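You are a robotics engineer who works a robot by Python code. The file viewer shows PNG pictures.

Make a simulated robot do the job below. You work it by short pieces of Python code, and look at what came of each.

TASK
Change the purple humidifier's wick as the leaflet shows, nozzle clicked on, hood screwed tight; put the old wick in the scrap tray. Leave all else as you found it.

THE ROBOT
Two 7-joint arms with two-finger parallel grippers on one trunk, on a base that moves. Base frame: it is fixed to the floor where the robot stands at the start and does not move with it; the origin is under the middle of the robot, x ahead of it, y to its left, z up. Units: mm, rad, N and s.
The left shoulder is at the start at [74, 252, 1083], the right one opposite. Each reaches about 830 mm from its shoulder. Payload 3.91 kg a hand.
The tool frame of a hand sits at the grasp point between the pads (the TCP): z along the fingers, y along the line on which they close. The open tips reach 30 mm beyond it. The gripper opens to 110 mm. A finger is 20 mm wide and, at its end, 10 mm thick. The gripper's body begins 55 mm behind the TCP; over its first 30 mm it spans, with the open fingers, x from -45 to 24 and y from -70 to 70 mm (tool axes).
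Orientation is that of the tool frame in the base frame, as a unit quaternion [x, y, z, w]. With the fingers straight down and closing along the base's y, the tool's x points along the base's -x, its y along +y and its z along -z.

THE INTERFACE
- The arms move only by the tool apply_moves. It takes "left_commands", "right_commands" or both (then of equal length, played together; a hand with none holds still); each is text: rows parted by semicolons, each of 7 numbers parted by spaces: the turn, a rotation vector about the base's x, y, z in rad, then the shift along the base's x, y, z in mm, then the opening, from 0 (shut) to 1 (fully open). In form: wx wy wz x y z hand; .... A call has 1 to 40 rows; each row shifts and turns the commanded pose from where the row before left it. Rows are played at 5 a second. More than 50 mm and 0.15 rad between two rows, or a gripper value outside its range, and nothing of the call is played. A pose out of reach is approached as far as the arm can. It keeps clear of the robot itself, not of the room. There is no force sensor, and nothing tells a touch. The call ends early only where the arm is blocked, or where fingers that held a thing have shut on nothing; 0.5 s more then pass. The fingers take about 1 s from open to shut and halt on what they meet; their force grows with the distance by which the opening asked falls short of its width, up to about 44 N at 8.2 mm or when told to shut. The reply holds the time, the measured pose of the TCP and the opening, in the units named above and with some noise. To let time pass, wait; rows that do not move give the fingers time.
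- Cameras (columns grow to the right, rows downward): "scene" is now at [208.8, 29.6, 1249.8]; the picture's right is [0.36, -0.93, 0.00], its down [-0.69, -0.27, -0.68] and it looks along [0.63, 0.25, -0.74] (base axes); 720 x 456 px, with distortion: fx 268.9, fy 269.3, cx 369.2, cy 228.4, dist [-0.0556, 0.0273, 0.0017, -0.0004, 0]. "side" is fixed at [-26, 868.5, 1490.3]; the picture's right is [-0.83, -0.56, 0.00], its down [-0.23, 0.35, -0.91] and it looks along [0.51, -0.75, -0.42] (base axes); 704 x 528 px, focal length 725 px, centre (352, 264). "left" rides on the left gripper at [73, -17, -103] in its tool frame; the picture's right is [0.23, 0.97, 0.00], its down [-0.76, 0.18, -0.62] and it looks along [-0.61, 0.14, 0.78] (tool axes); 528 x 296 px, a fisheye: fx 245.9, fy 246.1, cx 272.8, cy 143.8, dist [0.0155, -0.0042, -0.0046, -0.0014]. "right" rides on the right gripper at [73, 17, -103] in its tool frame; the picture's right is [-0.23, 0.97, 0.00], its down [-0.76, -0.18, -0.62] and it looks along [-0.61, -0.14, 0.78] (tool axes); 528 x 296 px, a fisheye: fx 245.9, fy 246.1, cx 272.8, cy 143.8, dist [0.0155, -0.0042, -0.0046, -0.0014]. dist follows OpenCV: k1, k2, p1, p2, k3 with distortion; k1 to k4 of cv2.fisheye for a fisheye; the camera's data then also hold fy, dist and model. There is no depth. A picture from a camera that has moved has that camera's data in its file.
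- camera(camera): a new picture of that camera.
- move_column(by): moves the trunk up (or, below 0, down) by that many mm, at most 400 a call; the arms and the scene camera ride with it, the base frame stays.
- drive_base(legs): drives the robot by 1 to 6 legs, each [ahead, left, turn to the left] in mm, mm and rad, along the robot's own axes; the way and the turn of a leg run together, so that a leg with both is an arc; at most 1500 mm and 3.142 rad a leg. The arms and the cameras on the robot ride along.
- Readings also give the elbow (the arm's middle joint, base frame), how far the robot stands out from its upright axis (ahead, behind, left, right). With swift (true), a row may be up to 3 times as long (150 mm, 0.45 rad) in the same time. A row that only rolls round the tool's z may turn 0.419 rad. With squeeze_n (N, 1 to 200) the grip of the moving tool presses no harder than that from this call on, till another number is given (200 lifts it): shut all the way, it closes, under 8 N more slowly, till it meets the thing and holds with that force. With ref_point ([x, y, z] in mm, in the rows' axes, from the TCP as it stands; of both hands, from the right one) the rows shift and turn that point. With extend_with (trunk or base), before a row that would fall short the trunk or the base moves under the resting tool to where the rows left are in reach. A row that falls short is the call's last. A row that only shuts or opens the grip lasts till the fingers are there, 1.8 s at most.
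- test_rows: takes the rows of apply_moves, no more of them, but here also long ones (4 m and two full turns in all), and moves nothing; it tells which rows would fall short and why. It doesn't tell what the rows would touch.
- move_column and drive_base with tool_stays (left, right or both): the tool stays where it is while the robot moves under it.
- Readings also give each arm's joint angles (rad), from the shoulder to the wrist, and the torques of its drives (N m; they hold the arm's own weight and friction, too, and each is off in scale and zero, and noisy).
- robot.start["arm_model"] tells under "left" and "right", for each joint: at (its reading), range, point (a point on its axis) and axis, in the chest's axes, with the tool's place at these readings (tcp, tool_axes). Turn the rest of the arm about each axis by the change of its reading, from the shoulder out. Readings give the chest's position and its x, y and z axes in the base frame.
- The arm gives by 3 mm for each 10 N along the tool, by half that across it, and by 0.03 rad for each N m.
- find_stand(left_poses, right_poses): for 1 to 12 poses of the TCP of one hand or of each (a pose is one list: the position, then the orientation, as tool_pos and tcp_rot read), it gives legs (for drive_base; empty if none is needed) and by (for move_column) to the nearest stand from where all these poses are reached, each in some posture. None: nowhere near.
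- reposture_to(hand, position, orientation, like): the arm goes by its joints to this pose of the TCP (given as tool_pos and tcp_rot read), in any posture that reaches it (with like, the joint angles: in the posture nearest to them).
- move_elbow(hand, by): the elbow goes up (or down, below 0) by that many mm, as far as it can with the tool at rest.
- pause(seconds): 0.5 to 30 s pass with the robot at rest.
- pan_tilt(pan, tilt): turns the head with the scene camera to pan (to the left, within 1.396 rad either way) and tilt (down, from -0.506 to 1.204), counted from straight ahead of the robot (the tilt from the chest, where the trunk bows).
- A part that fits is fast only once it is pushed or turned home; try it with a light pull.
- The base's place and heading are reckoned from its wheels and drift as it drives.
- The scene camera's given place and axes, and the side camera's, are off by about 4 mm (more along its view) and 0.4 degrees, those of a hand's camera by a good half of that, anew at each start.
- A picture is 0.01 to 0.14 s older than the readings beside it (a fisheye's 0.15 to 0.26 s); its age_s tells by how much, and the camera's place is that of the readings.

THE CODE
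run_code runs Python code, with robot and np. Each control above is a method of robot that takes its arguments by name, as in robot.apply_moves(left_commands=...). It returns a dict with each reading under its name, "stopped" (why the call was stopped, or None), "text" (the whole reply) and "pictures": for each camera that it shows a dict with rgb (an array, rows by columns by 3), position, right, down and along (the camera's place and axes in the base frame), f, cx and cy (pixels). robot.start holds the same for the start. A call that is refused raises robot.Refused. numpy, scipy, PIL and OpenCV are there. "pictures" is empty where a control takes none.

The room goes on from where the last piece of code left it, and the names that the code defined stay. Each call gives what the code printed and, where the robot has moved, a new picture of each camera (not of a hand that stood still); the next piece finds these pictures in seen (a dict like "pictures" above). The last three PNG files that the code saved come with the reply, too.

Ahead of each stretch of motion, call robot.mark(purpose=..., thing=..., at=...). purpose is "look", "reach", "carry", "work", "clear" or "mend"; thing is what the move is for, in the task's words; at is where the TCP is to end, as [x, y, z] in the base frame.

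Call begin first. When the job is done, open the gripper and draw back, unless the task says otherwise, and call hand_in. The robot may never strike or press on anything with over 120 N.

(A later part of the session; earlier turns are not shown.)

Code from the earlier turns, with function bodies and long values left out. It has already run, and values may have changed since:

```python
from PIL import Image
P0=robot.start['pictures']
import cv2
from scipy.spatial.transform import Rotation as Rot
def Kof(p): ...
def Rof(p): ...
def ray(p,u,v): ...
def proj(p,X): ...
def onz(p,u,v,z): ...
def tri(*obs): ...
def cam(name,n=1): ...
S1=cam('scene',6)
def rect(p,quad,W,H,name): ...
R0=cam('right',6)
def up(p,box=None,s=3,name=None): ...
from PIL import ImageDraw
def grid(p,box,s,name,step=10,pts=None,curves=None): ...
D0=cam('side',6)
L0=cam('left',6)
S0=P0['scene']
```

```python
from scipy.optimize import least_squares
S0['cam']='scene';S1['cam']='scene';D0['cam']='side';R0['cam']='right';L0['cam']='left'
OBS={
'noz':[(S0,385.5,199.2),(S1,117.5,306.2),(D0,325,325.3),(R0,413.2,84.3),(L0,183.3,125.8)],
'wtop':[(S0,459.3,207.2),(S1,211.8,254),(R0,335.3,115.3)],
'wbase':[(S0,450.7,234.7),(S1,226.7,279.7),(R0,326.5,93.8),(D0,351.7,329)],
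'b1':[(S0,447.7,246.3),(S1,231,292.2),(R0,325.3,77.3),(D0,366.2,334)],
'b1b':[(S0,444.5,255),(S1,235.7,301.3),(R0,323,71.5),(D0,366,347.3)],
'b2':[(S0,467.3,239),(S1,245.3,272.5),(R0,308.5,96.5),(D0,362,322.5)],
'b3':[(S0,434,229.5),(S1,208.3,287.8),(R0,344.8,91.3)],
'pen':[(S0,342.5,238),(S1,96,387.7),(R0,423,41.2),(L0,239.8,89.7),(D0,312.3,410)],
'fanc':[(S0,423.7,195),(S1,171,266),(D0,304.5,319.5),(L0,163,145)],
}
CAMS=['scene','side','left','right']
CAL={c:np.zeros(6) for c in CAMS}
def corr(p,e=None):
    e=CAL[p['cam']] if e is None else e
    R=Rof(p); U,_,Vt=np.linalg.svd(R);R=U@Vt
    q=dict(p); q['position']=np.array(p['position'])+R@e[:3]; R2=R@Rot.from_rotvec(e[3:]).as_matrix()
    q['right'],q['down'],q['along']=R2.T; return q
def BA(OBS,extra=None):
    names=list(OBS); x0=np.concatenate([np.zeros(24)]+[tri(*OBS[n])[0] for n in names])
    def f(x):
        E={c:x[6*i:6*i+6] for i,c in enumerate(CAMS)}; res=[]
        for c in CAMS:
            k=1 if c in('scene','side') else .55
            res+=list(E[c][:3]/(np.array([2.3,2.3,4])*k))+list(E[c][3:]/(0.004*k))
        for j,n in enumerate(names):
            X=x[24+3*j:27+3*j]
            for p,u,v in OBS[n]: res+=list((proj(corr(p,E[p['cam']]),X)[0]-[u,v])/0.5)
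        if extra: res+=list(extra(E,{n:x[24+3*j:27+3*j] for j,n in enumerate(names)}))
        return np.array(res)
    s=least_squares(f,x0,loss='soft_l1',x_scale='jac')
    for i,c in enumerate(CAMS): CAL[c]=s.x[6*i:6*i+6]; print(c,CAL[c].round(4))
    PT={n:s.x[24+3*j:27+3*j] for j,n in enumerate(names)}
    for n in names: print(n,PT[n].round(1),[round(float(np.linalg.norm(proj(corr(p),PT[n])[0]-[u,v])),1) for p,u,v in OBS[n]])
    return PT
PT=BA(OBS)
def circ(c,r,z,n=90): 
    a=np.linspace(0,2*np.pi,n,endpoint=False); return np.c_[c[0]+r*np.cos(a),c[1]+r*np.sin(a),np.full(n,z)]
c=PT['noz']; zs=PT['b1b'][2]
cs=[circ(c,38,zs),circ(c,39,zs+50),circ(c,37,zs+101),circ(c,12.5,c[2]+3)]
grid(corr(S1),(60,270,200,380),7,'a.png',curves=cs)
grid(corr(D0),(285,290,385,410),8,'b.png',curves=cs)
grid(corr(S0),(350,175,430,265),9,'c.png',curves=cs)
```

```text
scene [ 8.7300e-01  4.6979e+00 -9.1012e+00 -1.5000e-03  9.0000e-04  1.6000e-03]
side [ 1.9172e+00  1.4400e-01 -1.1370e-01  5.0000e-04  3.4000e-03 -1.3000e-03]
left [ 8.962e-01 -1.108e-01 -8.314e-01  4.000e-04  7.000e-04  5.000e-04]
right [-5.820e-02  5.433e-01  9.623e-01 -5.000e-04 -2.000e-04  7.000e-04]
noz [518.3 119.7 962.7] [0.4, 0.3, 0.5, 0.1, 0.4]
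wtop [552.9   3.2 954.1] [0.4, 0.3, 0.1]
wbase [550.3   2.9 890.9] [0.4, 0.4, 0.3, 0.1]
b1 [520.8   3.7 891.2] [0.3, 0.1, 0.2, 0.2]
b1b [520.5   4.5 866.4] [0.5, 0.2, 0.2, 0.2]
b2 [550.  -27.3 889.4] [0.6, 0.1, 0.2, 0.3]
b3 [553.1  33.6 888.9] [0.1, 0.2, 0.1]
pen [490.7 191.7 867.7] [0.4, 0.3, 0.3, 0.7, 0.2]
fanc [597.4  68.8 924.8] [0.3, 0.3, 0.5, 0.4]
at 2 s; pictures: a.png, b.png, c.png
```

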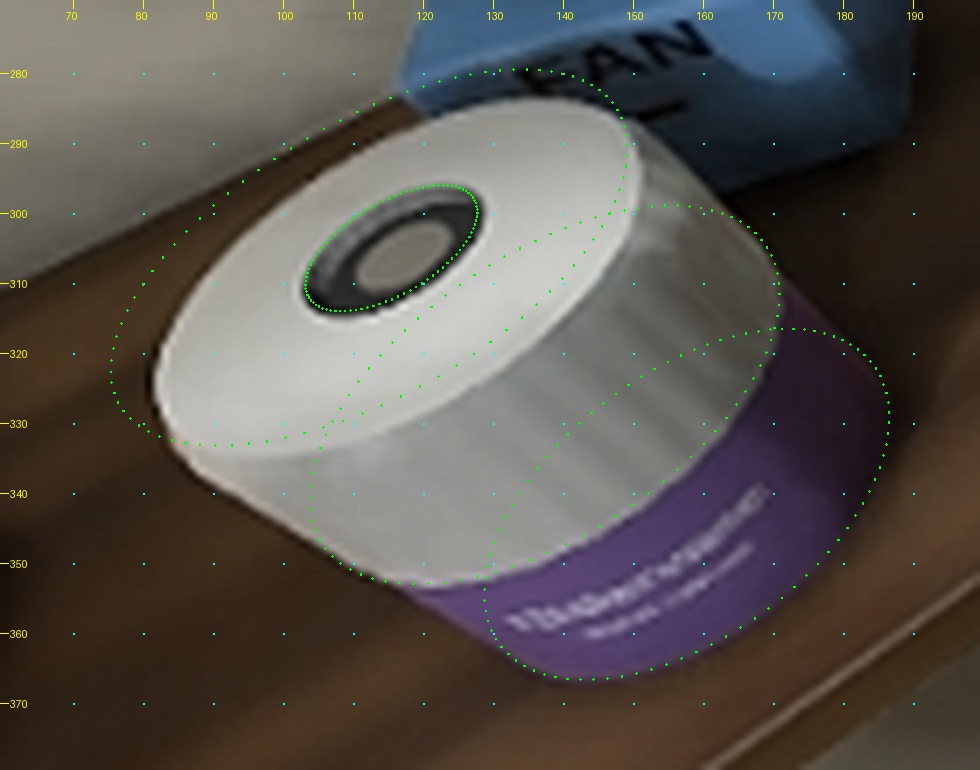

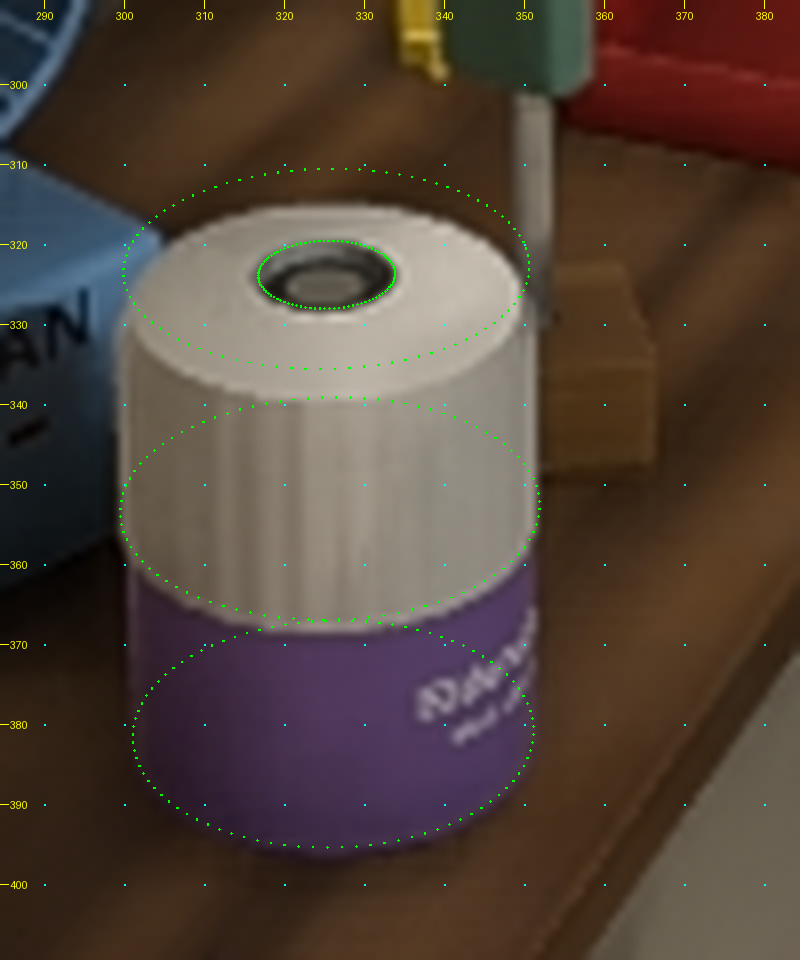

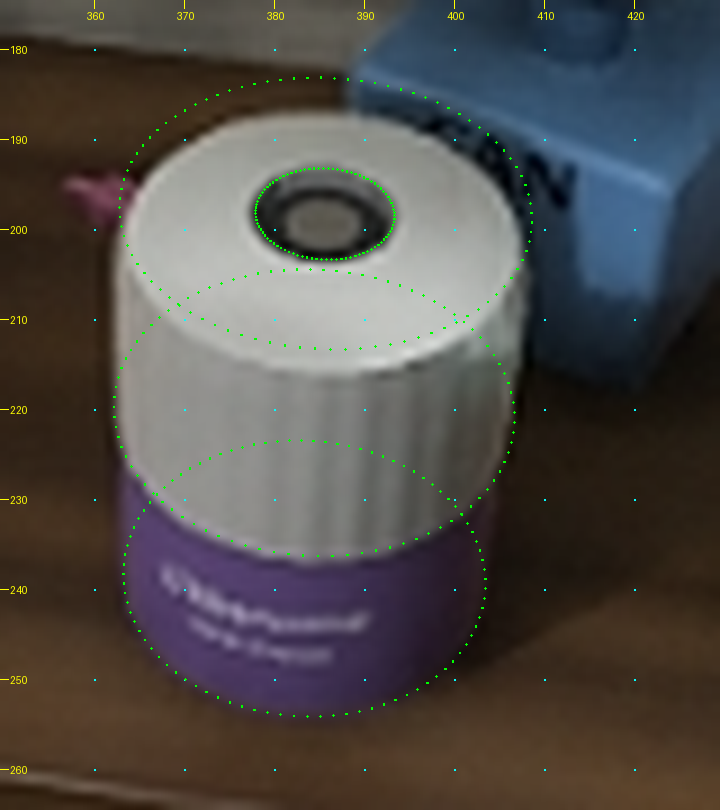

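```python
def topview(p,z,name,xr=(380,760),yr=(-330,400),s=1.6):
    W=int((yr[1]-yr[0])*s);H=int((xr[1]-xr[0])*s)
    Y,X=np.meshgrid(yr[1]-np.arange(W)/s,xr[1]-np.arange(H)/s)
    uv=proj(p,np.c_[X.ravel(),Y.ravel(),np.full(X.size,z)]).reshape(H,W,2).astype(np.float32)
    im=Image.fromarray(cv2.remap(p['rgb'],uv[...,0],uv[...,1],cv2.INTER_CUBIC));d=ImageDraw.Draw(im)
    st=50 if s<4 else 10
    for x in range((xr[0]//st+1)*st,xr[1],st):
        d.text((2,(xr[1]-x)*s-5),str(x),fill='yellow')
        for y in range((yr[0]//st+1)*st,yr[1],st):
            a,b=(yr[1]-y)*s,(xr[1]-x)*s; d.ellipse([a-1,b-1,a+1,b+1],fill='cyan'); d.text((a-8,2),str(y),fill='yellow')
    if name: im.save(name)
    return im
topview(corr(S0),866,'a.png'); topview(corr(R0),866,'b.png')
C=corr
print('fan hub',tri((C(S0),415.5,155.5),(C(S1),122,237),(C(D0),276.5,287)))
print('lamp top',tri((C(S0),309,143),(C(D0),223,337),(C(L0),287,190)))
print('lamp base corner',tri((C(S0),320,221),(C(L0),271,109.5)),tri((C(S0),316,198),(C(L0),270.5,129.5)),tri((C(S0),289,188),(C(L0),309,140)))
for uv in [(335.5,65.5),(316,168),(210,165)]: print(onz(C(L0),*uv,866))
print('leaflet',tri((C(S1),373,208),(C(S0),650,280)), onz(C(S1),464,150,866))
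```

```text
fan hub (array([624.1, 100.7, 988. ]), [1.0, 0.9, 0.2])
lamp top (array([ 564.8,  284. , 1008.2]), [3.1, 1.4, 3.9])
lamp base corner (array([517.2, 252.7, 866.3]), [1.8, 1.8]) (array([518.5, 252.6, 926.7]), [2.1, 2.1]) (array([530.9, 321.9, 919.8]), [0.8, 0.8])
[410.02695104 336.93992598 866.        ]
[640.36701837 381.23908834 866.        ]
[684.84786681 152.56405153 866.        ]
leaflet (array([ 555.6, -300.7,  903.3]), [0.5, 0.5]) [ 669.47173639 -732.96629322  866.        ]
at 2 s; pictures: a.png, b.png
```

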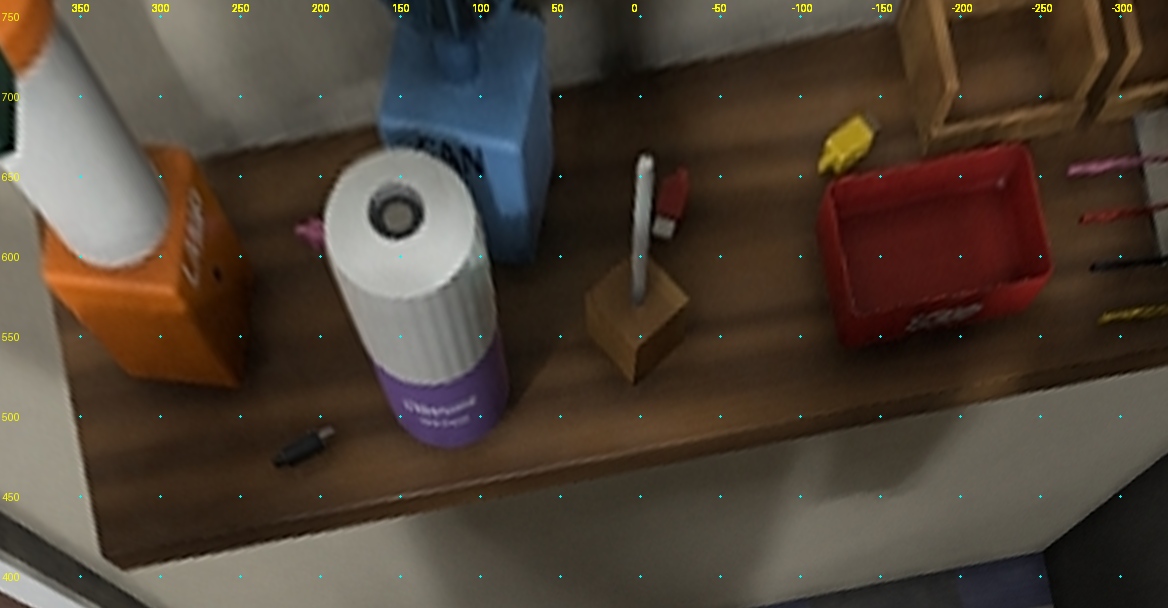

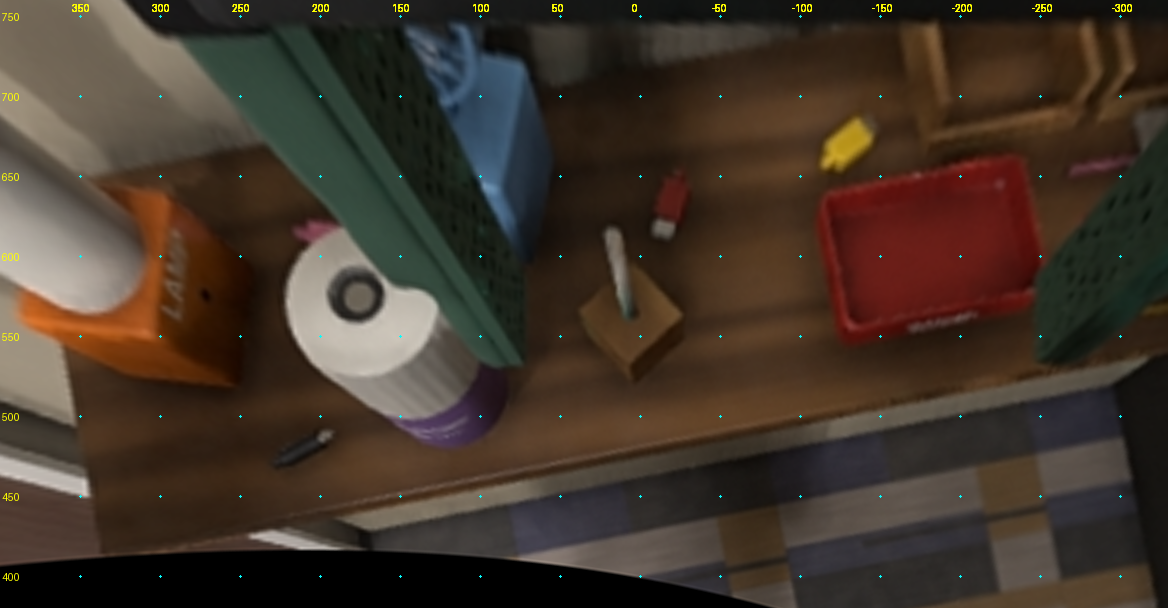

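```python
from scipy.spatial.transform import Slerp
from scipy.interpolate import CubicSpline, PchipInterpolator
RD=Rot.from_quat([0,1,0,0])
def Rz(a): return Rot.from_rotvec([0,0,a])
def Ry(a): return Rot.from_rotvec([0,a,0])
def Rx(a): return Rot.from_rotvec([a,0,0])
def down(psi): return Rz(psi)*RD
rad=np.radians
CMD={h:dict(p=np.array(robot.start[h+'_tool_pos'],float),R=Rot.from_quat(robot.start[h+'_tcp_rot']),g=1.0) for h in('left','right')}
def torows(h,poses):
    p,R=CMD[h]['p'],CMD[h]['R']; out=[]
    for q,Q,g in poses:
        w=(Q*R.inv()).as_rotvec(); d=np.array(q)-p
        out.append('%.6f %.6f %.6f %.3f %.3f %.3f %.4f'%(*w,*d,g)); p,R=np.array(q),Q
    return '; '.join(out)
def ease(n,a=0.25):
    t=(np.arange(n)+.5)/n; v=np.minimum(1,np.minimum(t,1-t)/a); return np.cumsum(v)/v.sum()
def test(left=None,right=None):
    kw={}
    if left: kw['left_commands']=torows('left',left)
    if right: kw['right_commands']=torows('right',right)
    return robot.test_rows(**kw)['text']
LAST={}
def show(r,hs=('left','right')):
    print('t',r['time_s'],'stopped',r['stopped'])
    for h in hs:
        e=(Rot.from_quat(r[h+'_tcp_rot'])*CMD[h]['R'].inv()).as_rotvec()
        print(' ',h,r[h+'_tool_pos'],'err',(np.array(r[h+'_tool_pos'])-CMD[h]['p']).round(1),e.round(3),'open',r[h+'_opening'],'\n    q',r[h+'_joint angles'],'tq',r[h+'_joint torques'])
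def play(left=None,right=None,quiet=False,**kw):
    global LAST
    if left: kw['left_commands']=torows('left',left)
    if right: kw['right_commands']=torows('right',right)
    r=robot.apply_moves(**kw); LAST=r
    for h,ps in(('left',left),('right',right)):
        if ps: CMD[h]=dict(p=np.array(ps[-1][0],float),R=ps[-1][1],g=ps[-1][2])
    if r['stopped']: print(r['text'])
    if not quiet: show(r)
    return r
def bez(pts,t):
    pts=[np.array(p,float) for p in pts]
    while len(pts)>1: pts=[a*(1-t)+b*t for a,b in zip(pts,pts[1:])]
    return pts[0]
HC=np.array([518.3,119.7]); ZS=865.8
def Lrot(az,tilt,roll=-np.pi): return Rz(az)*Ry(-(np.pi/2-tilt))*RD*Rz(roll)
az,tilt=rad(-8),rad(13)
RL=Lrot(az,tilt); print(RL.as_matrix().round(2))
zl=RL.apply([0,0,1]); LG=np.r_[HC,897]-15*zl; LP=LG-30*zl+[0,0,35]; print(LG,LP)
n=32
Lpath=[(bez([CMD['left']['p'],[400,220,1060],LP+[-30,25,50],LP],t),Lrot(az*t,np.pi/2+(tilt-np.pi/2)*t,-np.pi*t),1) for t in ease(n,.15)]
print(test(left=Lpath+[(LG,RL,1)]))
for psi in(-4.2,-3.14):
    Rp=[(bez([CMD['right']['p'],np.r_[HC,1040]],t),down(psi*t),1) for t in ease(20)]+[(np.r_[HC,955],down(psi+a),1) for a in np.arange(0,6,.4)]
    print(psi,test(right=Rp))
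```

```text
[[ 0.22 -0.14  0.96]
 [-0.03 -0.99 -0.14]
 [ 0.97 -0.   -0.22]]
[503.82668657 121.73409155 900.37426582] [474.8800597  125.80227465 942.12279745]
left hand would fall short: row 17, 18, 19, 20, 21, 22, 23, 24, 25, 26, 27, 28, 29, 30, 31, 32, 33 (row 17: joint 4 at its end (1 is at the shoulder); short by 5.0 mm and 0.07 rad; another posture of the arm reaches the last pose; with extend_with the robot looks for a place from which the rows are in reach)
-4.2 right hand would fall short: row 19, 20, 35 (row 19: the arm would meet the robot's body; short by 5.0 mm and 0.087 rad; another posture of the arm reaches the last pose; with extend_with the robot looks for a place from which the rows are in reach)
-3.14 right hand would fall short: row 17, 19, 20, 32, 33, 34, 35 (row 17: the arm would meet the robot's body; short by 3.0 mm and 0.052 rad; another posture of the arm reaches the last pose; with extend_with the robot looks for a place from which the rows are in reach)
at 2 s; pictures: scene, side
```

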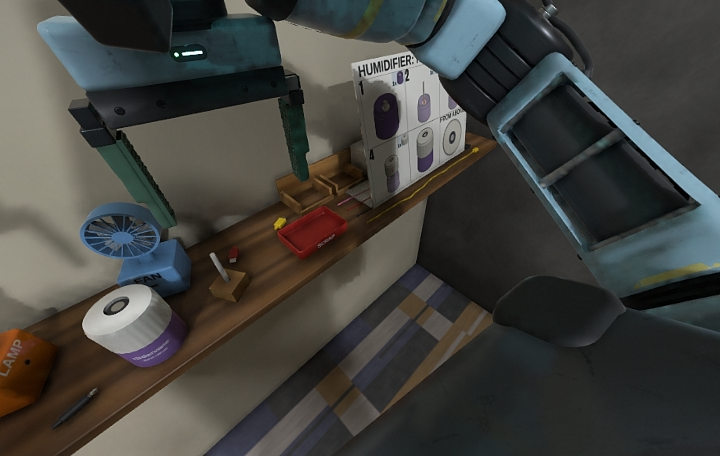

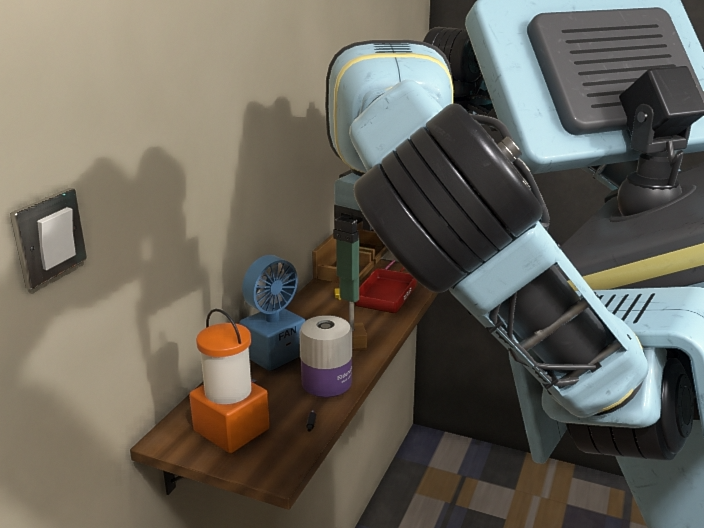

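```python
AM=robot.start['arm_model']
CH=dict(p=np.array(robot.start['chest position']),R=np.array(robot.start['chest axes']).T)
def fk(h,q,ch=None):
    ch=ch or CH; m=AM[h]; R=np.eye(3);t=np.zeros(3);pts=[];axs=[]
    for i in range(7):
        p=np.array(m['point'][i]);a=np.array(m['axis'][i]);a=a/np.linalg.norm(a)
        pts.append(ch['p']+ch['R']@(R@p+t));axs.append(ch['R']@R@a)
        Q=Rot.from_rotvec(a*(q[i]-m['at'][i])).as_matrix(); t=R@(p-Q@p)+t;R=R@Q
    return ch['p']+ch['R']@(R@np.array(m['tcp'])+t),Rot.from_matrix(ch['R']@R@np.array(m['tool_axes']).T),np.array(pts),np.array(axs)
def jac(h,q,ch=None):
    p,R,pts,axs=fk(h,q,ch); return np.r_[np.cross(axs,(p-pts)/1000).T,axs.T]
def ik(h,p,R,q0,w=0.01,ch=None):
    lo,hi=np.array(AM[h]['range']).T
    def f(q):
        a,B,_,_=fk(h,q,ch); return np.r_[(a-p)/100,(B*R.inv()).as_rotvec()*3,w*(q-q0)]
    s=least_squares(f,np.clip(q0,lo+1e-3,hi-1e-3),bounds=(lo,hi)); return s.x,np.linalg.norm(s.fun[:6])
np.set_printoptions(suppress=True,linewidth=150)
ql=np.array(robot.start['left_joint angles']);qr=np.array(robot.start['right_joint angles'])
a=fk('left',ql);print(a[0],a[2].round(0))
q=ql.copy();q[3]=2.5;a=fk('left',q);print('min dist',np.linalg.norm(a[2][5]-a[2][1]))
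q[3]=.3;a=fk('left',q);print('max dist',np.linalg.norm(a[2][5]-a[2][1]))
for az_,ti in[(-8,13),(-25,13),(-35,15),(5,10)]:
    R=Lrot(rad(az_),rad(ti));p=np.r_[HC,897]-15*R.apply([0,0,1])
    q0=np.array([0,1,0,2.3,0,0,.8]);q,e=ik('left',p,R,q0);a=fk('left',q);print(az_,q.round(2),round(e,3),a[2][3].round(),a[2][5].round(),np.linalg.norm(a[2][5]-a[2][1]))
for z in(955,1070):
    q,e=ik('right',np.r_[HC,z],down(0),qr);a=fk('right',q);print(q.round(2),e,a[2][3].round(),a[2][5].round())
```

```text
[ 372.33568616  220.5545372  1147.24420077] [[  74.  183. 1082.]
 [  74.  253. 1082.]
 [  97.  319. 1153.]
 [ 174.  457. 1327.]
 [ 248.  388. 1346.]
 [ 372.  221. 1337.]
 [ 372.  221. 1282.]]
min dist 259.9352377725813
max dist 641.8762660489423
-8 [ 1.14  0.66 -1.09  2.35 -0.35 -1.35 -1.98] 0.0 [244. 434. 859.] [321. 148. 943.] 301.9449243133422
-25 [ 1.21  0.88 -1.11  2.35 -0.16 -0.94 -1.97] 0.0 [229. 491. 907.] [337. 204. 943.] 301.7408074286361
-35 [ 1.35  0.99 -1.2   2.32  0.   -0.7  -1.99] 0.0 [231. 515. 948.] [356. 233. 950.] 312.2090153354299
5 [ 1.05  0.46 -1.05  2.28 -0.61 -1.54 -2.04] 0.0 [237. 378. 818.] [317. 102. 933.] 322.7505895885607
[ 2.21 -0.18 -1.51  1.06 -1.51  1.66 -1.89] 7.955705039767175e-05 [ 394. -161. 1116.] [ 518.  120. 1145.]
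[ 2.41 -0.25 -1.41  0.87 -1.4   1.82 -1.98] 0.0001328899844513106 [ 374. -141. 1179.] [ 518.  120. 1260.]
at 2 s; pictures: none, as the robot has not moved
```

```python
az,tilt=rad(-12),rad(14)
RL=Lrot(az,tilt); zl=RL.apply([0,0,1]); LG=np.r_[HC,897]-15*zl; LP=LG-45*zl+[0,0,12]
qP,e=ik('left',LP,RL,np.array([1.2,.85,-1.0,2.4,-.3,-1.3,-2.0]));print(qP,e,LP)
for t in np.linspace(0,1,11):
    q=ql+(qP-ql)*t; p,R,pts,_=fk('left',q); print(round(t,1),p.round(),R.apply([0,0,1]).round(2),R.apply([1,0,0]).round(2),pts[3].round(),pts[5].round())
```

```text
[ 1.09050674  0.71904423 -1.03393953  2.51327    -0.28415304 -1.37473794 -2.05049128] 0.06217968789913187 [461.3544538  131.8041495  923.51531374]
0.0 [ 372.  221. 1147.] [ 0. -0. -1.] [-1.  0. -0.] [ 174.  457. 1327.] [ 372.  221. 1337.]
0.1 [ 397.  233. 1131.] [ 0.11 -0.33 -0.94] [-0.98 -0.19 -0.05] [ 147.  501. 1293.] [ 377.  296. 1309.]
0.2 [ 424.  243. 1123.] [ 0.26 -0.6  -0.76] [-0.93 -0.38 -0.02] [ 124.  537. 1250.] [ 375.  357. 1267.]
0.3 [ 450.  256. 1117.] [ 0.43 -0.75 -0.5 ] [-0.84 -0.54  0.09] [ 109.  564. 1198.] [ 369.  399. 1213.]
0.4 [ 476.  270. 1109.] [ 0.59 -0.78 -0.23] [-0.73 -0.63  0.26] [ 102.  580. 1141.] [ 364.  418. 1152.]
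0.5 [ 497.  282. 1092.] [ 0.73 -0.69 -0.  ] [-0.6  -0.64  0.48] [ 104.  585. 1082.] [ 359.  413. 1093.]
0.6 [ 514.  283. 1064.] [ 0.83 -0.54  0.13] [-0.46 -0.56  0.69] [ 115.  579. 1024.] [ 355.  385. 1040.]
0.7 [ 522.  269. 1028.] [ 0.92 -0.38  0.15] [-0.31 -0.42  0.86] [135. 562. 970.] [ 348.  340. 1000.]
0.8 [519. 235. 988.] [ 0.96 -0.26  0.07] [-0.13 -0.25  0.96] [162. 534. 924.] [336. 284. 975.]
0.9 [502. 186. 950.] [ 0.98 -0.2  -0.07] [ 0.05 -0.12  0.99] [193. 497. 888.] [316. 224. 964.]
1.0 [466. 130. 921.] [ 0.95 -0.2  -0.24] [ 0.23 -0.05  0.97] [227. 452. 862.] [286. 168. 966.]
at 2 s; pictures: none, as the robot has not moved
```

```python
robot.mark(purpose='reach',thing='purple humidifier',at=[320,289,1149])
r=robot.drive_base(legs=[[0,0,0.2]]); print(r['stopped'])
r=robot.pan_tilt(pan=-0.1,tilt=0.68); print(r['text']); LAST=r
def sync(r,hs=('left','right')):
    for h in hs: CMD[h].update(p=np.array(r[h+'_tool_pos'],float),R=Rot.from_quat(r[h+'_tcp_rot']))
    CH.update(p=np.array(r['chest position']),R=np.array(r['chest axes']).T)
sync(r)
def cam(name,n=4):
    global RD_
    rs=[robot.camera(camera=name) for i in range(n)]; ps=[r['pictures'][name] for r in rs]
    p=dict(ps[-1]); p['rgb']=np.mean([np.asarray(q['rgb'],float) for q in ps],0).round().astype(np.uint8)
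    for k in('position','right','down','along'): p[k]=np.mean([q[k] for q in ps],0)
    p['cam']=name; RD_=rs[-1]; return p
S2,D2,L2,R2=[cam(c) for c in CAMS]; print(RD_.keys())
```

```text
None
time_s: 4.3
left_tool_pos: [322.2, 287.3, 1148.6]
left_tcp_rot: [-0.099, 0.995, 0.0, 0.0]
left_opening: 109.7
left_joint angles: [0.225, 2.414, 0.88, 2.011, -0.698, 1.529, -2.208]
left_joint torques: [12.63, 3.91, 3.79, -5.29, -0.03, 0.03, -0.06]
left_elbow: [81.6, 480.1, 1329.3]
right_tool_pos: [432.0, 26.3, 1144.7]
right_tcp_rot: [-0.098, 0.995, 0.0, 0.0]
right_opening: 110.0
right_joint angles: [2.447, 0.326, -1.21, 1.667, -1.175, 1.983, -1.656]
right_joint torques: [17.54, 0.53, 8.63, -0.72, -0.14, 0.01, -0.18]
right_elbow: [434.3, -253.8, 1199.1]
trunk travel left (down, up): [-347.0, 167.0]
robot x, y, heading: [1.7, 0.4, 0.199]
stands out: [478.0, 307.0, 533.0, 402.0]
chest position: [55.9, 10.8, 1093.3]
chest axes: [[0.8411, 0.1693, -0.5137], [-0.1974, 0.9803, 0.0], [0.5036, 0.1014, 0.858]]
head pan, tilt: [-0.098, 0.681]
dict_keys(['stopped', 'text', 'taken', 'pictures'])
at 4 s; pictures: scene, right, left, side
```

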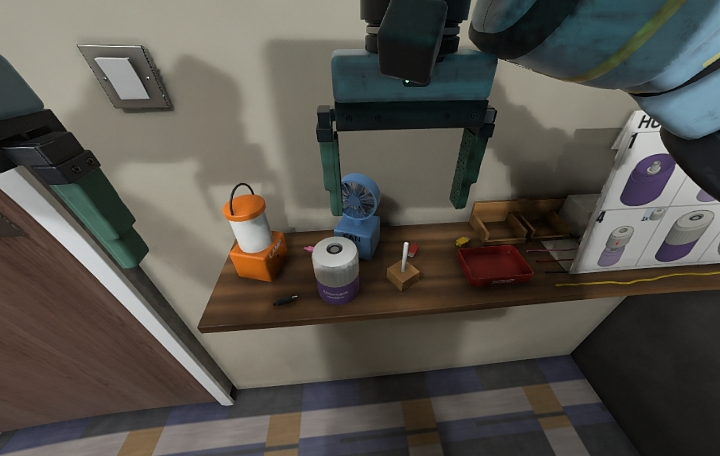

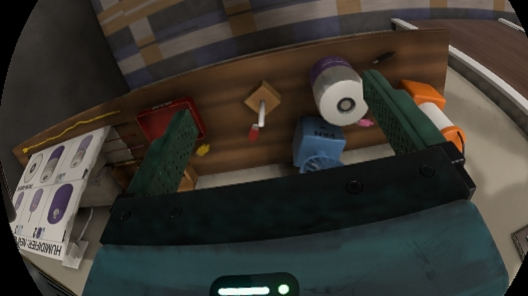

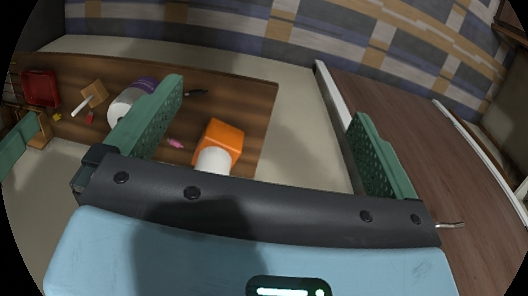

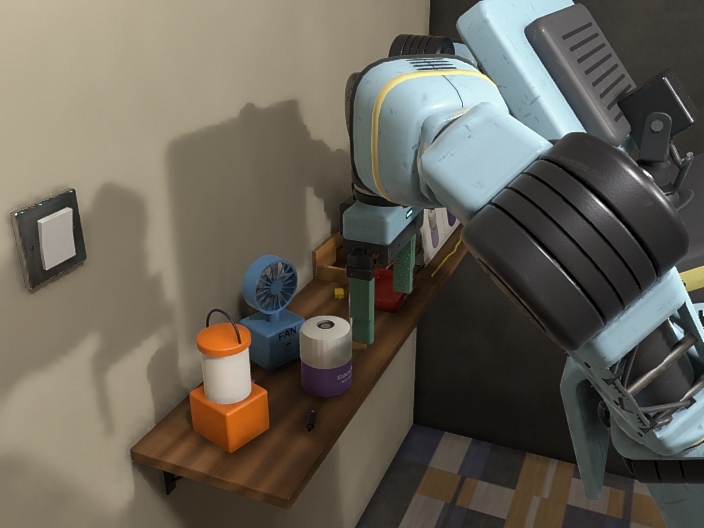

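```python
pts=np.array(list(PT.values()))
grid(C(S2),(265,210,435,310),7,'a.png',pts=pts)
grid(C(R2),(235,45,400,150),7,'b.png',pts=pts)
up(S2,(570,135,720,280),7,'c.png')
```

```text
at 4 s; pictures: a.png, b.png, c.png
```

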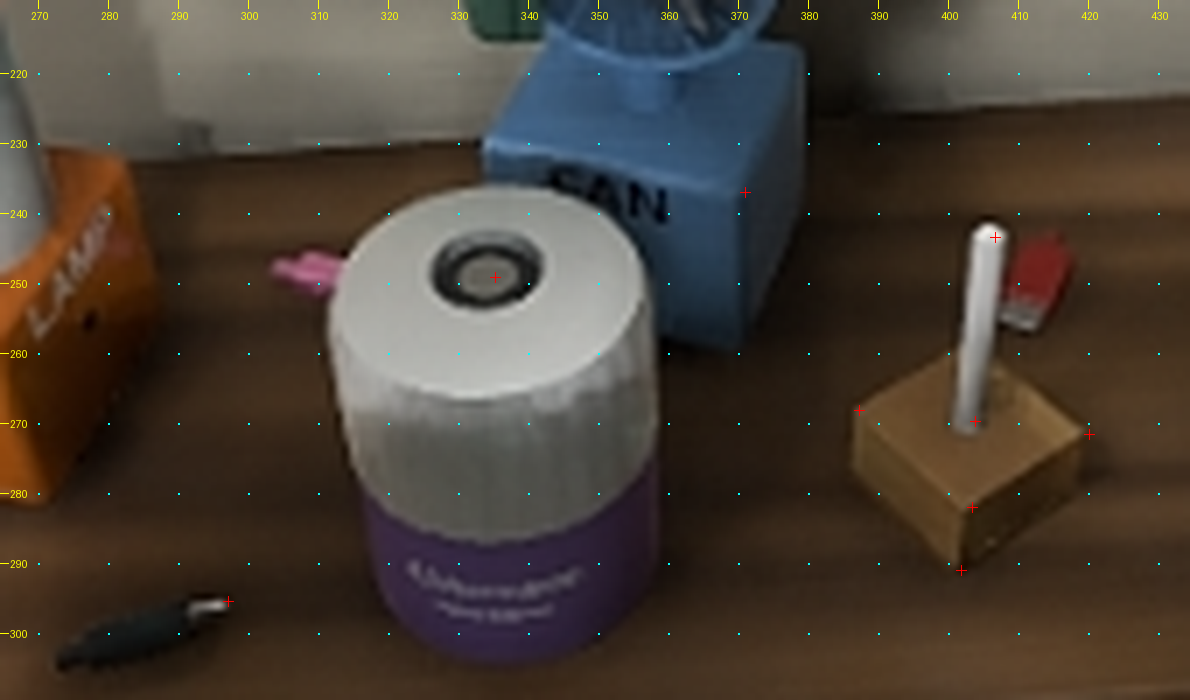

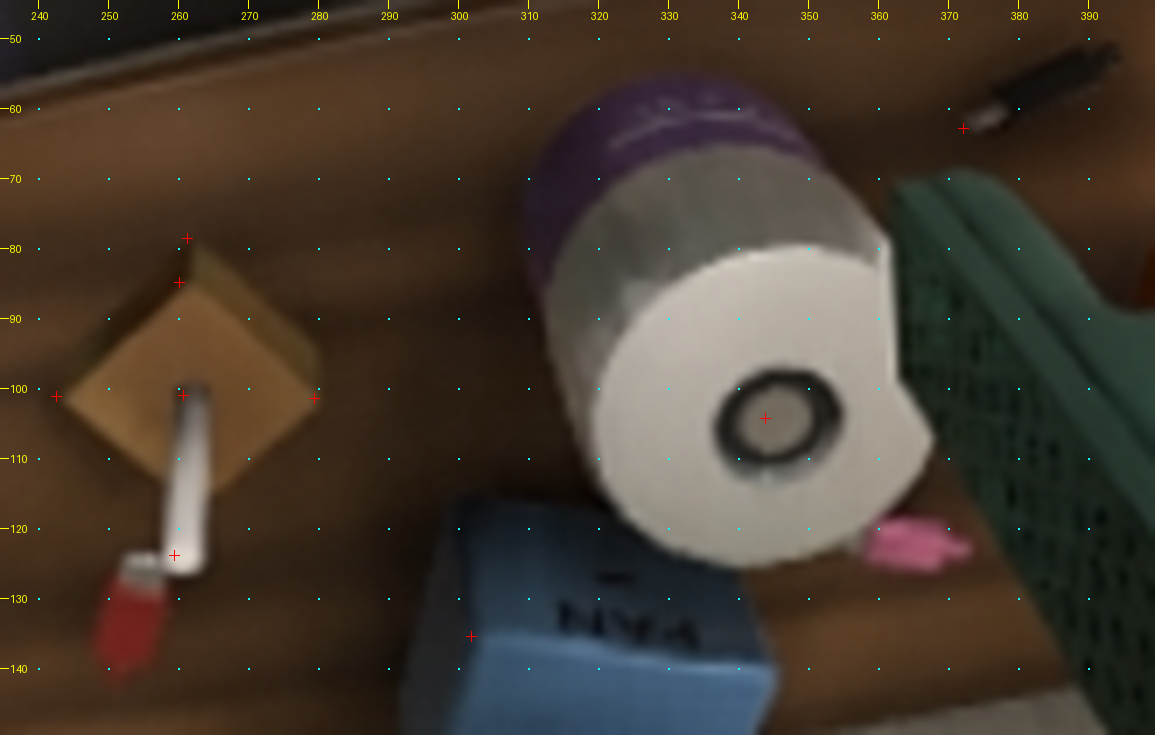

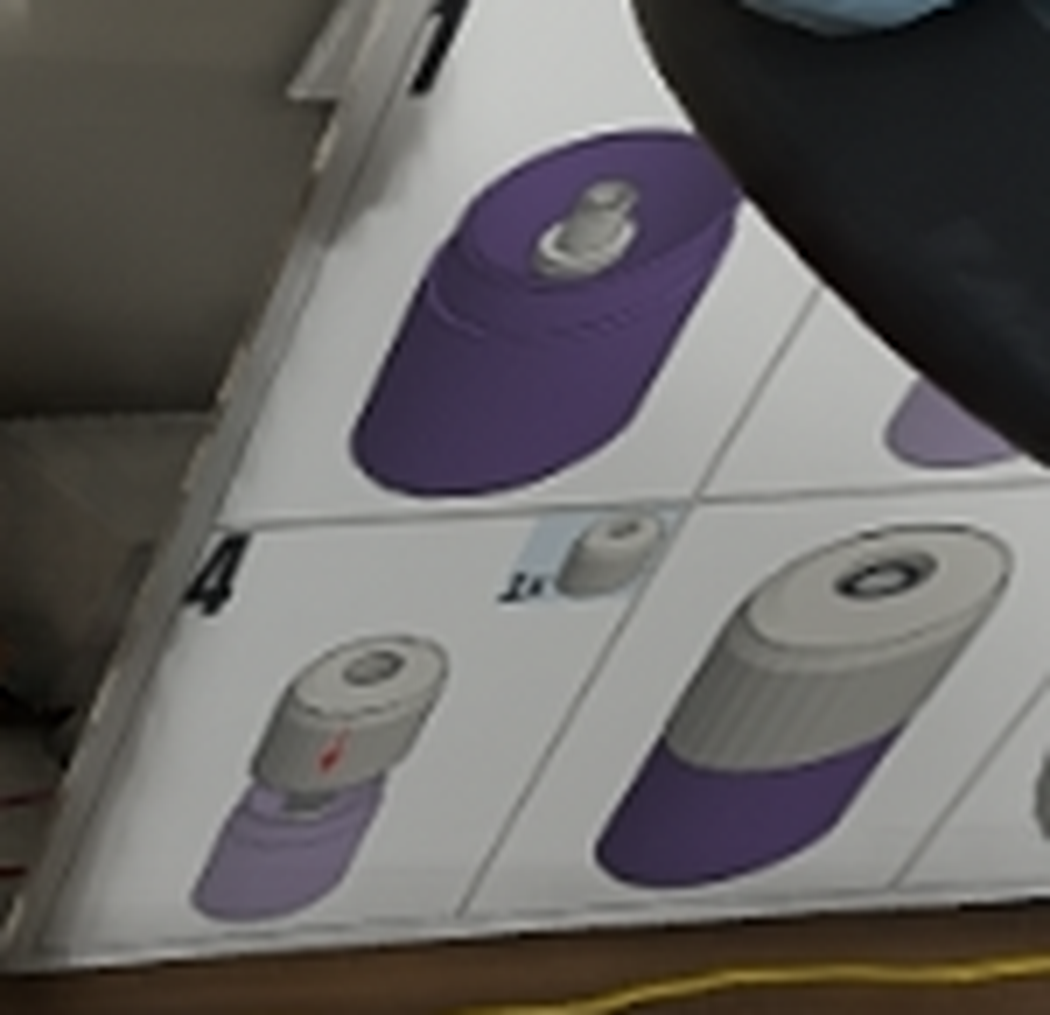

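```python
Q=Rz(0.0035)
for p in(S0,S1,D0,R0,L0,D2):
    for k in('position','right','down','along'): p[k]=Q.apply(np.array(p[k]))
for n,s,rr in[('noz',(334.2,248.8),(344.9,104.7)),('wtop',(405.6,243),(260.5,124.3)),('wbase',(402.6,269.8),(262,101)),('b1',(402.3,281.8),(261.6,85.3)),('b1b',(401.2,291),(262.3,78.7)),('b2',(419.3,271.3),(243.3,101.5)),('b3',(386,268),(280.3,101.7)),('pen',(296.6,295.8),(372.7,62.6))]:
    OBS[n]+= [(S2,*s),(R2,*rr)]
PT=BA(OBS)
HC=PT['noz'][:2].copy()
RL=Lrot(az,tilt); zl=RL.apply([0,0,1]); LG=np.r_[HC,897]-15*zl; LP=LG-50*zl+[0,0,10]
qP,e=ik('left',LP,RL,np.array([1.2,.85,-1.0,2.4,-.3,-1.3,-2.0]));print(qP,e,LP)
Lpath=[];q=ql.copy()
p0,R0_=CMD['left']['p'],CMD['left']['R']
for t in ease(30,.15):
    _,R,_,_=fk('left',ql+(qP-ql)*t)
    p=bez([p0,[400,300,1080],[420,170,960],LP],t); Lpath.append((p,R,1))
    q,e=ik('left',p,R,q); print(p.round(),R.apply([0,0,1]).round(2),q.round(2),round(e,3))
Lpath[-1]=(LP,RL,1)
print(test(left=Lpath+[(LG,RL,1)]))
```

```text
scene [ 0.4846  4.6065 -9.6908 -0.0009  0.0012  0.0016]
side [ 1.8668 -0.0386 -0.0719  0.001   0.0037 -0.0014]
left [ 0.7722  0.0252 -1.0089  0.0003  0.0006  0.0003]
right [ 0.25    0.3667  0.6882 -0.0003 -0.0001  0.0017]
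noz [517.7 121.6 963.7] [0.3, 0.4, 0.4, 0.2, 0.6, 0.3, 0.3]
wtop [552.2   5.4 955.6] [0.3, 0.4, 0.3, 0.2, 0.2]
wbase [549.4   5.2 892.1] [0.3, 0.4, 0.4, 0.0, 0.2, 0.2]
b1 [520.4   5.9 892.4] [0.4, 0.2, 0.3, 0.1, 0.1, 0.4]
b1b [519.9   6.5 867.6] [0.5, 0.2, 0.3, 0.2, 0.3, 0.1]
b2 [549.4 -25.2 890.8] [0.6, 0.1, 0.1, 0.3, 0.1, 0.2]
b3 [552.5  35.8 889.9] [0.2, 0.3, 0.2, 0.3, 0.3]
pen [489.7 193.2 868.6] [0.4, 0.5, 0.3, 0.7, 0.2, 0.3, 0.2]
fanc [596.6  71.  925.8] [0.3, 0.3, 0.5, 0.4]
[ 1.23618946  0.55543908 -1.16457226  2.39258105 -0.20719297 -1.293142   -2.09028301] 1.5431443490458877e-05 [455.9728429  134.69573736 922.72492321]
[ 323.  287. 1148.] [ 0.01 -0.02 -1.  ] [ 0.22  2.41  0.88  2.01 -0.7   1.52 -2.2 ] 0.0
[ 326.  288. 1145.] [ 0.03 -0.06 -1.  ] [ 0.22  2.38  0.87  2.02 -0.7   1.48 -2.18] 0.0
[ 331.  288. 1140.] [ 0.06 -0.13 -0.99] [ 0.22  2.34  0.86  2.04 -0.7   1.42 -2.16] 0.0
[ 338.  288. 1134.] [ 0.12 -0.23 -0.97] [ 0.21  2.27  0.84  2.06 -0.7   1.33 -2.11] 0.0
[ 346.  287. 1125.] [ 0.2  -0.34 -0.92] [ 0.21  2.19  0.82  2.11 -0.72  1.2  -2.06] 0.0
[ 353.  284. 1115.] [ 0.28 -0.45 -0.85] [ 0.2   2.11  0.79  2.16 -0.75  1.07 -2.  ] 0.0
[ 360.  281. 1106.] [ 0.36 -0.53 -0.77] [ 0.19  2.02  0.76  2.22 -0.8   0.92 -1.93] 0.0
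[ 367.  277. 1096.] [ 0.44 -0.6  -0.67] [ 0.18  1.95  0.72  2.28 -0.86  0.76 -1.86] 0.0
[ 373.  272. 1086.] [ 0.52 -0.64 -0.56] [ 0.17  1.89  0.66  2.35 -0.94  0.59 -1.77] 0.0
[ 379.  266. 1075.] [ 0.6  -0.67 -0.45] [ 0.16  1.85  0.57  2.41 -1.06  0.4  -1.65] 0.0
[ 385.  260. 1065.] [ 0.66 -0.67 -0.33] [ 0.25  1.93  0.34  2.46 -1.13  0.1  -1.56] 0.0
[ 390.  253. 1055.] [ 0.72 -0.66 -0.22] [ 0.21  2.04  0.22  2.51 -1.   -0.23 -1.64] 0.0
[ 395.  245. 1044.] [ 0.77 -0.63 -0.12] [ 0.02  2.03  0.32  2.51 -0.91 -0.41 -1.74] 0.065
[ 400.  237. 1034.] [ 0.81 -0.58 -0.03] [-0.26  2.    0.51  2.51 -0.85 -0.56 -1.82] 0.12
[ 405.  229. 1024.] [ 0.85 -0.52  0.04] [-0.56  2.    0.73  2.51 -0.82 -0.71 -1.87] 0.144
[ 409.  221. 1014.] [ 0.88 -0.46  0.1 ] [-0.82  2.04  0.92  2.51 -0.81 -0.86 -1.89] 0.139
[ 413.  212. 1004.] [ 0.91 -0.4   0.14] [-1.02  2.1   1.07  2.51 -0.8  -1.   -1.9 ] 0.111
[418. 204. 994.] [ 0.93 -0.34  0.16] [-1.15  2.17  1.15  2.51 -0.78 -1.13 -1.88] 0.068
[422. 195. 985.] [ 0.95 -0.28  0.16] [-1.15  2.26  1.12  2.51 -0.75 -1.28 -1.81] 0.016
[425. 187. 976.] [ 0.96 -0.23  0.15] [-1.15  2.35  1.09  2.5  -0.72 -1.4  -1.73] 0.0
[429. 178. 967.] [ 0.97 -0.19  0.12] [-1.15  2.42  1.09  2.48 -0.66 -1.49 -1.65] 0.0
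[433. 170. 959.] [ 0.98 -0.17  0.08] [-1.15  2.48  1.09  2.46 -0.6  -1.55 -1.57] 0.0
[437. 163. 951.] [ 0.99 -0.15  0.04] [-1.15  2.52  1.1   2.45 -0.53 -1.57 -1.5 ] 0.0
[441. 156. 944.] [ 0.99 -0.15 -0.02] [-1.15  2.54  1.12  2.44 -0.45 -1.57 -1.45] 0.0
[445. 149. 938.] [ 0.99 -0.15 -0.08] [-1.15  2.56  1.15  2.43 -0.37 -1.55 -1.41] 0.0
[449. 143. 932.] [ 0.98 -0.17 -0.14] [-1.15  2.57  1.18  2.42 -0.29 -1.51 -1.39] 0.001
[452. 139. 927.] [ 0.97 -0.18 -0.18] [-1.15  2.57  1.2   2.41 -0.23 -1.47 -1.39] 0.001
[454. 137. 925.] [ 0.96 -0.19 -0.22] [-1.15  2.57  1.22  2.4  -0.18 -1.44 -1.39] 0.0
[456. 135. 923.] [ 0.95 -0.2  -0.24] [-1.14  2.57  1.22  2.39 -0.15 -1.42 -1.4 ] 0.0
[456. 135. 923.] [ 0.95 -0.2  -0.24] [-1.14  2.57  1.22  2.39 -0.15 -1.42 -1.4 ] 0.0
left hand would fall short: row 13, 14, 15, 16, 17, 18, 19, 20, 21, 22, 23, 24, 25, 26, 27, 28, 31 (row 13: joint 4 at its end (1 is at the shoulder); short by 8.0 mm and 0.07 rad; another posture of the arm reaches the last pose; with extend_with the robot looks for a place from which the rows are in reach)
at 4 s; pictures: scene, side
```

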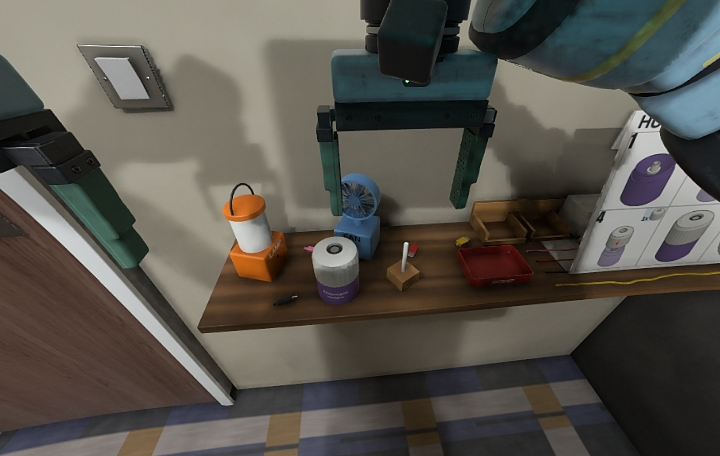

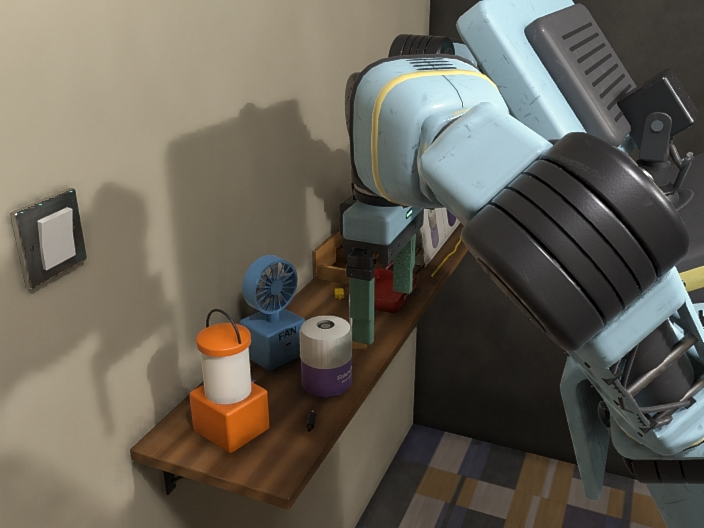

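```python
def tips(p,R,g=1): 
    return np.array([p+R.apply([sx*10,sy*(55*g+10),30]) for sx in(-1,1) for sy in(-1,1)])
Lpath=[]
for t in ease(28,.15):
    q=ql+(qP-ql)*t; q[3]=ql[3]+(qP[3]-ql[3])*np.sin(min(1,t/0.85)*np.pi/2)
    p,R,pts,_=fk('left',q); p=p+(1-t)*(p0-fk('left',ql)[0]); Lpath.append((p,R,1)); T=tips(p,R)
    print(p.round(),R.apply([0,0,1]).round(2),T[np.argmax(T[:,0])].round(),pts[3].round())
Lpath[-1]=(LP,RL,1)
print(test(left=Lpath+[(LG,RL,1)]))
```

```text
[ 323.  288. 1147.] [ 0.01 -0.02 -1.  ] [ 346.  226. 1119.] [  78.  483. 1327.]
[ 325.  291. 1144.] [ 0.03 -0.07 -1.  ] [ 350.  229. 1119.] [  72.  490. 1322.]
[ 328.  296. 1139.] [ 0.06 -0.14 -0.99] [ 357.  233. 1120.] [  62.  500. 1313.]
[ 333.  302. 1132.] [ 0.12 -0.25 -0.96] [ 366.  239. 1122.] [  48.  514. 1300.]
[ 340.  308. 1126.] [ 0.19 -0.37 -0.91] [ 378.  246. 1126.] [  33.  530. 1281.]
[ 347.  312. 1120.] [ 0.27 -0.48 -0.83] [ 389.  255. 1132.] [  20.  544. 1261.]
[ 354.  316. 1116.] [ 0.35 -0.57 -0.74] [ 400.  264. 1138.] [   8.  556. 1239.]
[ 363.  320. 1113.] [ 0.43 -0.64 -0.63] [ 410.  275. 1144.] [  -1.  567. 1215.]
[ 371.  324. 1111.] [ 0.5  -0.69 -0.52] [ 420.  288. 1149.] [  -9.  576. 1190.]
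[ 380.  327. 1109.] [ 0.57 -0.72 -0.39] [ 430.  301. 1154.] [ -14.  583. 1164.]
[ 389.  331. 1106.] [ 0.64 -0.72 -0.27] [ 439.  315. 1156.] [ -16.  589. 1137.]
[ 398.  334. 1103.] [ 0.69 -0.71 -0.15] [ 448.  329. 1155.] [ -16.  592. 1110.]
[ 407.  336. 1099.] [ 0.74 -0.67 -0.05] [ 457.  343. 1151.] [ -13.  593. 1083.]
[ 417.  338. 1092.] [ 0.79 -0.62  0.04] [ 465.  355. 1143.] [  -8.  593. 1056.]
[ 427.  338. 1084.] [ 0.82 -0.56  0.12] [ 474.  364. 1132.] [   0.  590. 1030.]
[ 436.  335. 1074.] [ 0.86 -0.49  0.17] [ 483.  370. 1117.] [  10.  586. 1005.]
[ 446.  330. 1062.] [ 0.89 -0.42  0.19] [ 492.  372. 1099.] [ 23. 580. 982.]
[ 455.  321. 1048.] [ 0.91 -0.36  0.2 ] [ 500.  369. 1078.] [ 37. 571. 960.]
[ 463.  309. 1033.] [ 0.94 -0.3   0.18] [ 507.  361. 1055.] [ 53. 561. 939.]
[ 470.  292. 1016.] [ 0.96 -0.25  0.15] [ 514.  348. 1031.] [ 71. 550. 921.]
[475. 272. 999.] [ 0.97 -0.22  0.1 ] [ 518.  330. 1006.] [ 90. 536. 905.]
[478. 248. 982.] [ 0.98 -0.2   0.04] [520. 307. 982.] [109. 521. 892.]
[478. 222. 965.] [ 0.98 -0.19 -0.03] [520. 279. 979.] [130. 505. 881.]
[474. 193. 949.] [ 0.98 -0.19 -0.1 ] [517. 250. 958.] [150. 487. 872.]
[468. 167. 937.] [ 0.97 -0.19 -0.16] [511. 225. 943.] [167. 471. 867.]
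[462. 149. 929.] [ 0.96 -0.2  -0.21] [506. 206. 933.] [179. 459. 864.]
[458. 138. 924.] [ 0.95 -0.2  -0.23] [502. 195. 927.] [187. 452. 863.]
[456. 135. 923.] [ 0.95 -0.2  -0.24] [500. 192. 925.] [189. 450. 863.]
left hand would fall short: row 15, 16, 17, 18, 19, 20, 21, 22, 23, 24, 25, 26, 27, 29 (row 15: joint 7 at its end (1 is at the shoulder); short by 9.0 mm and 0.14 rad; another posture of the arm reaches the last pose; with extend_with the robot looks for a place from which the rows are in reach)
at 4 s; pictures: scene, side
```

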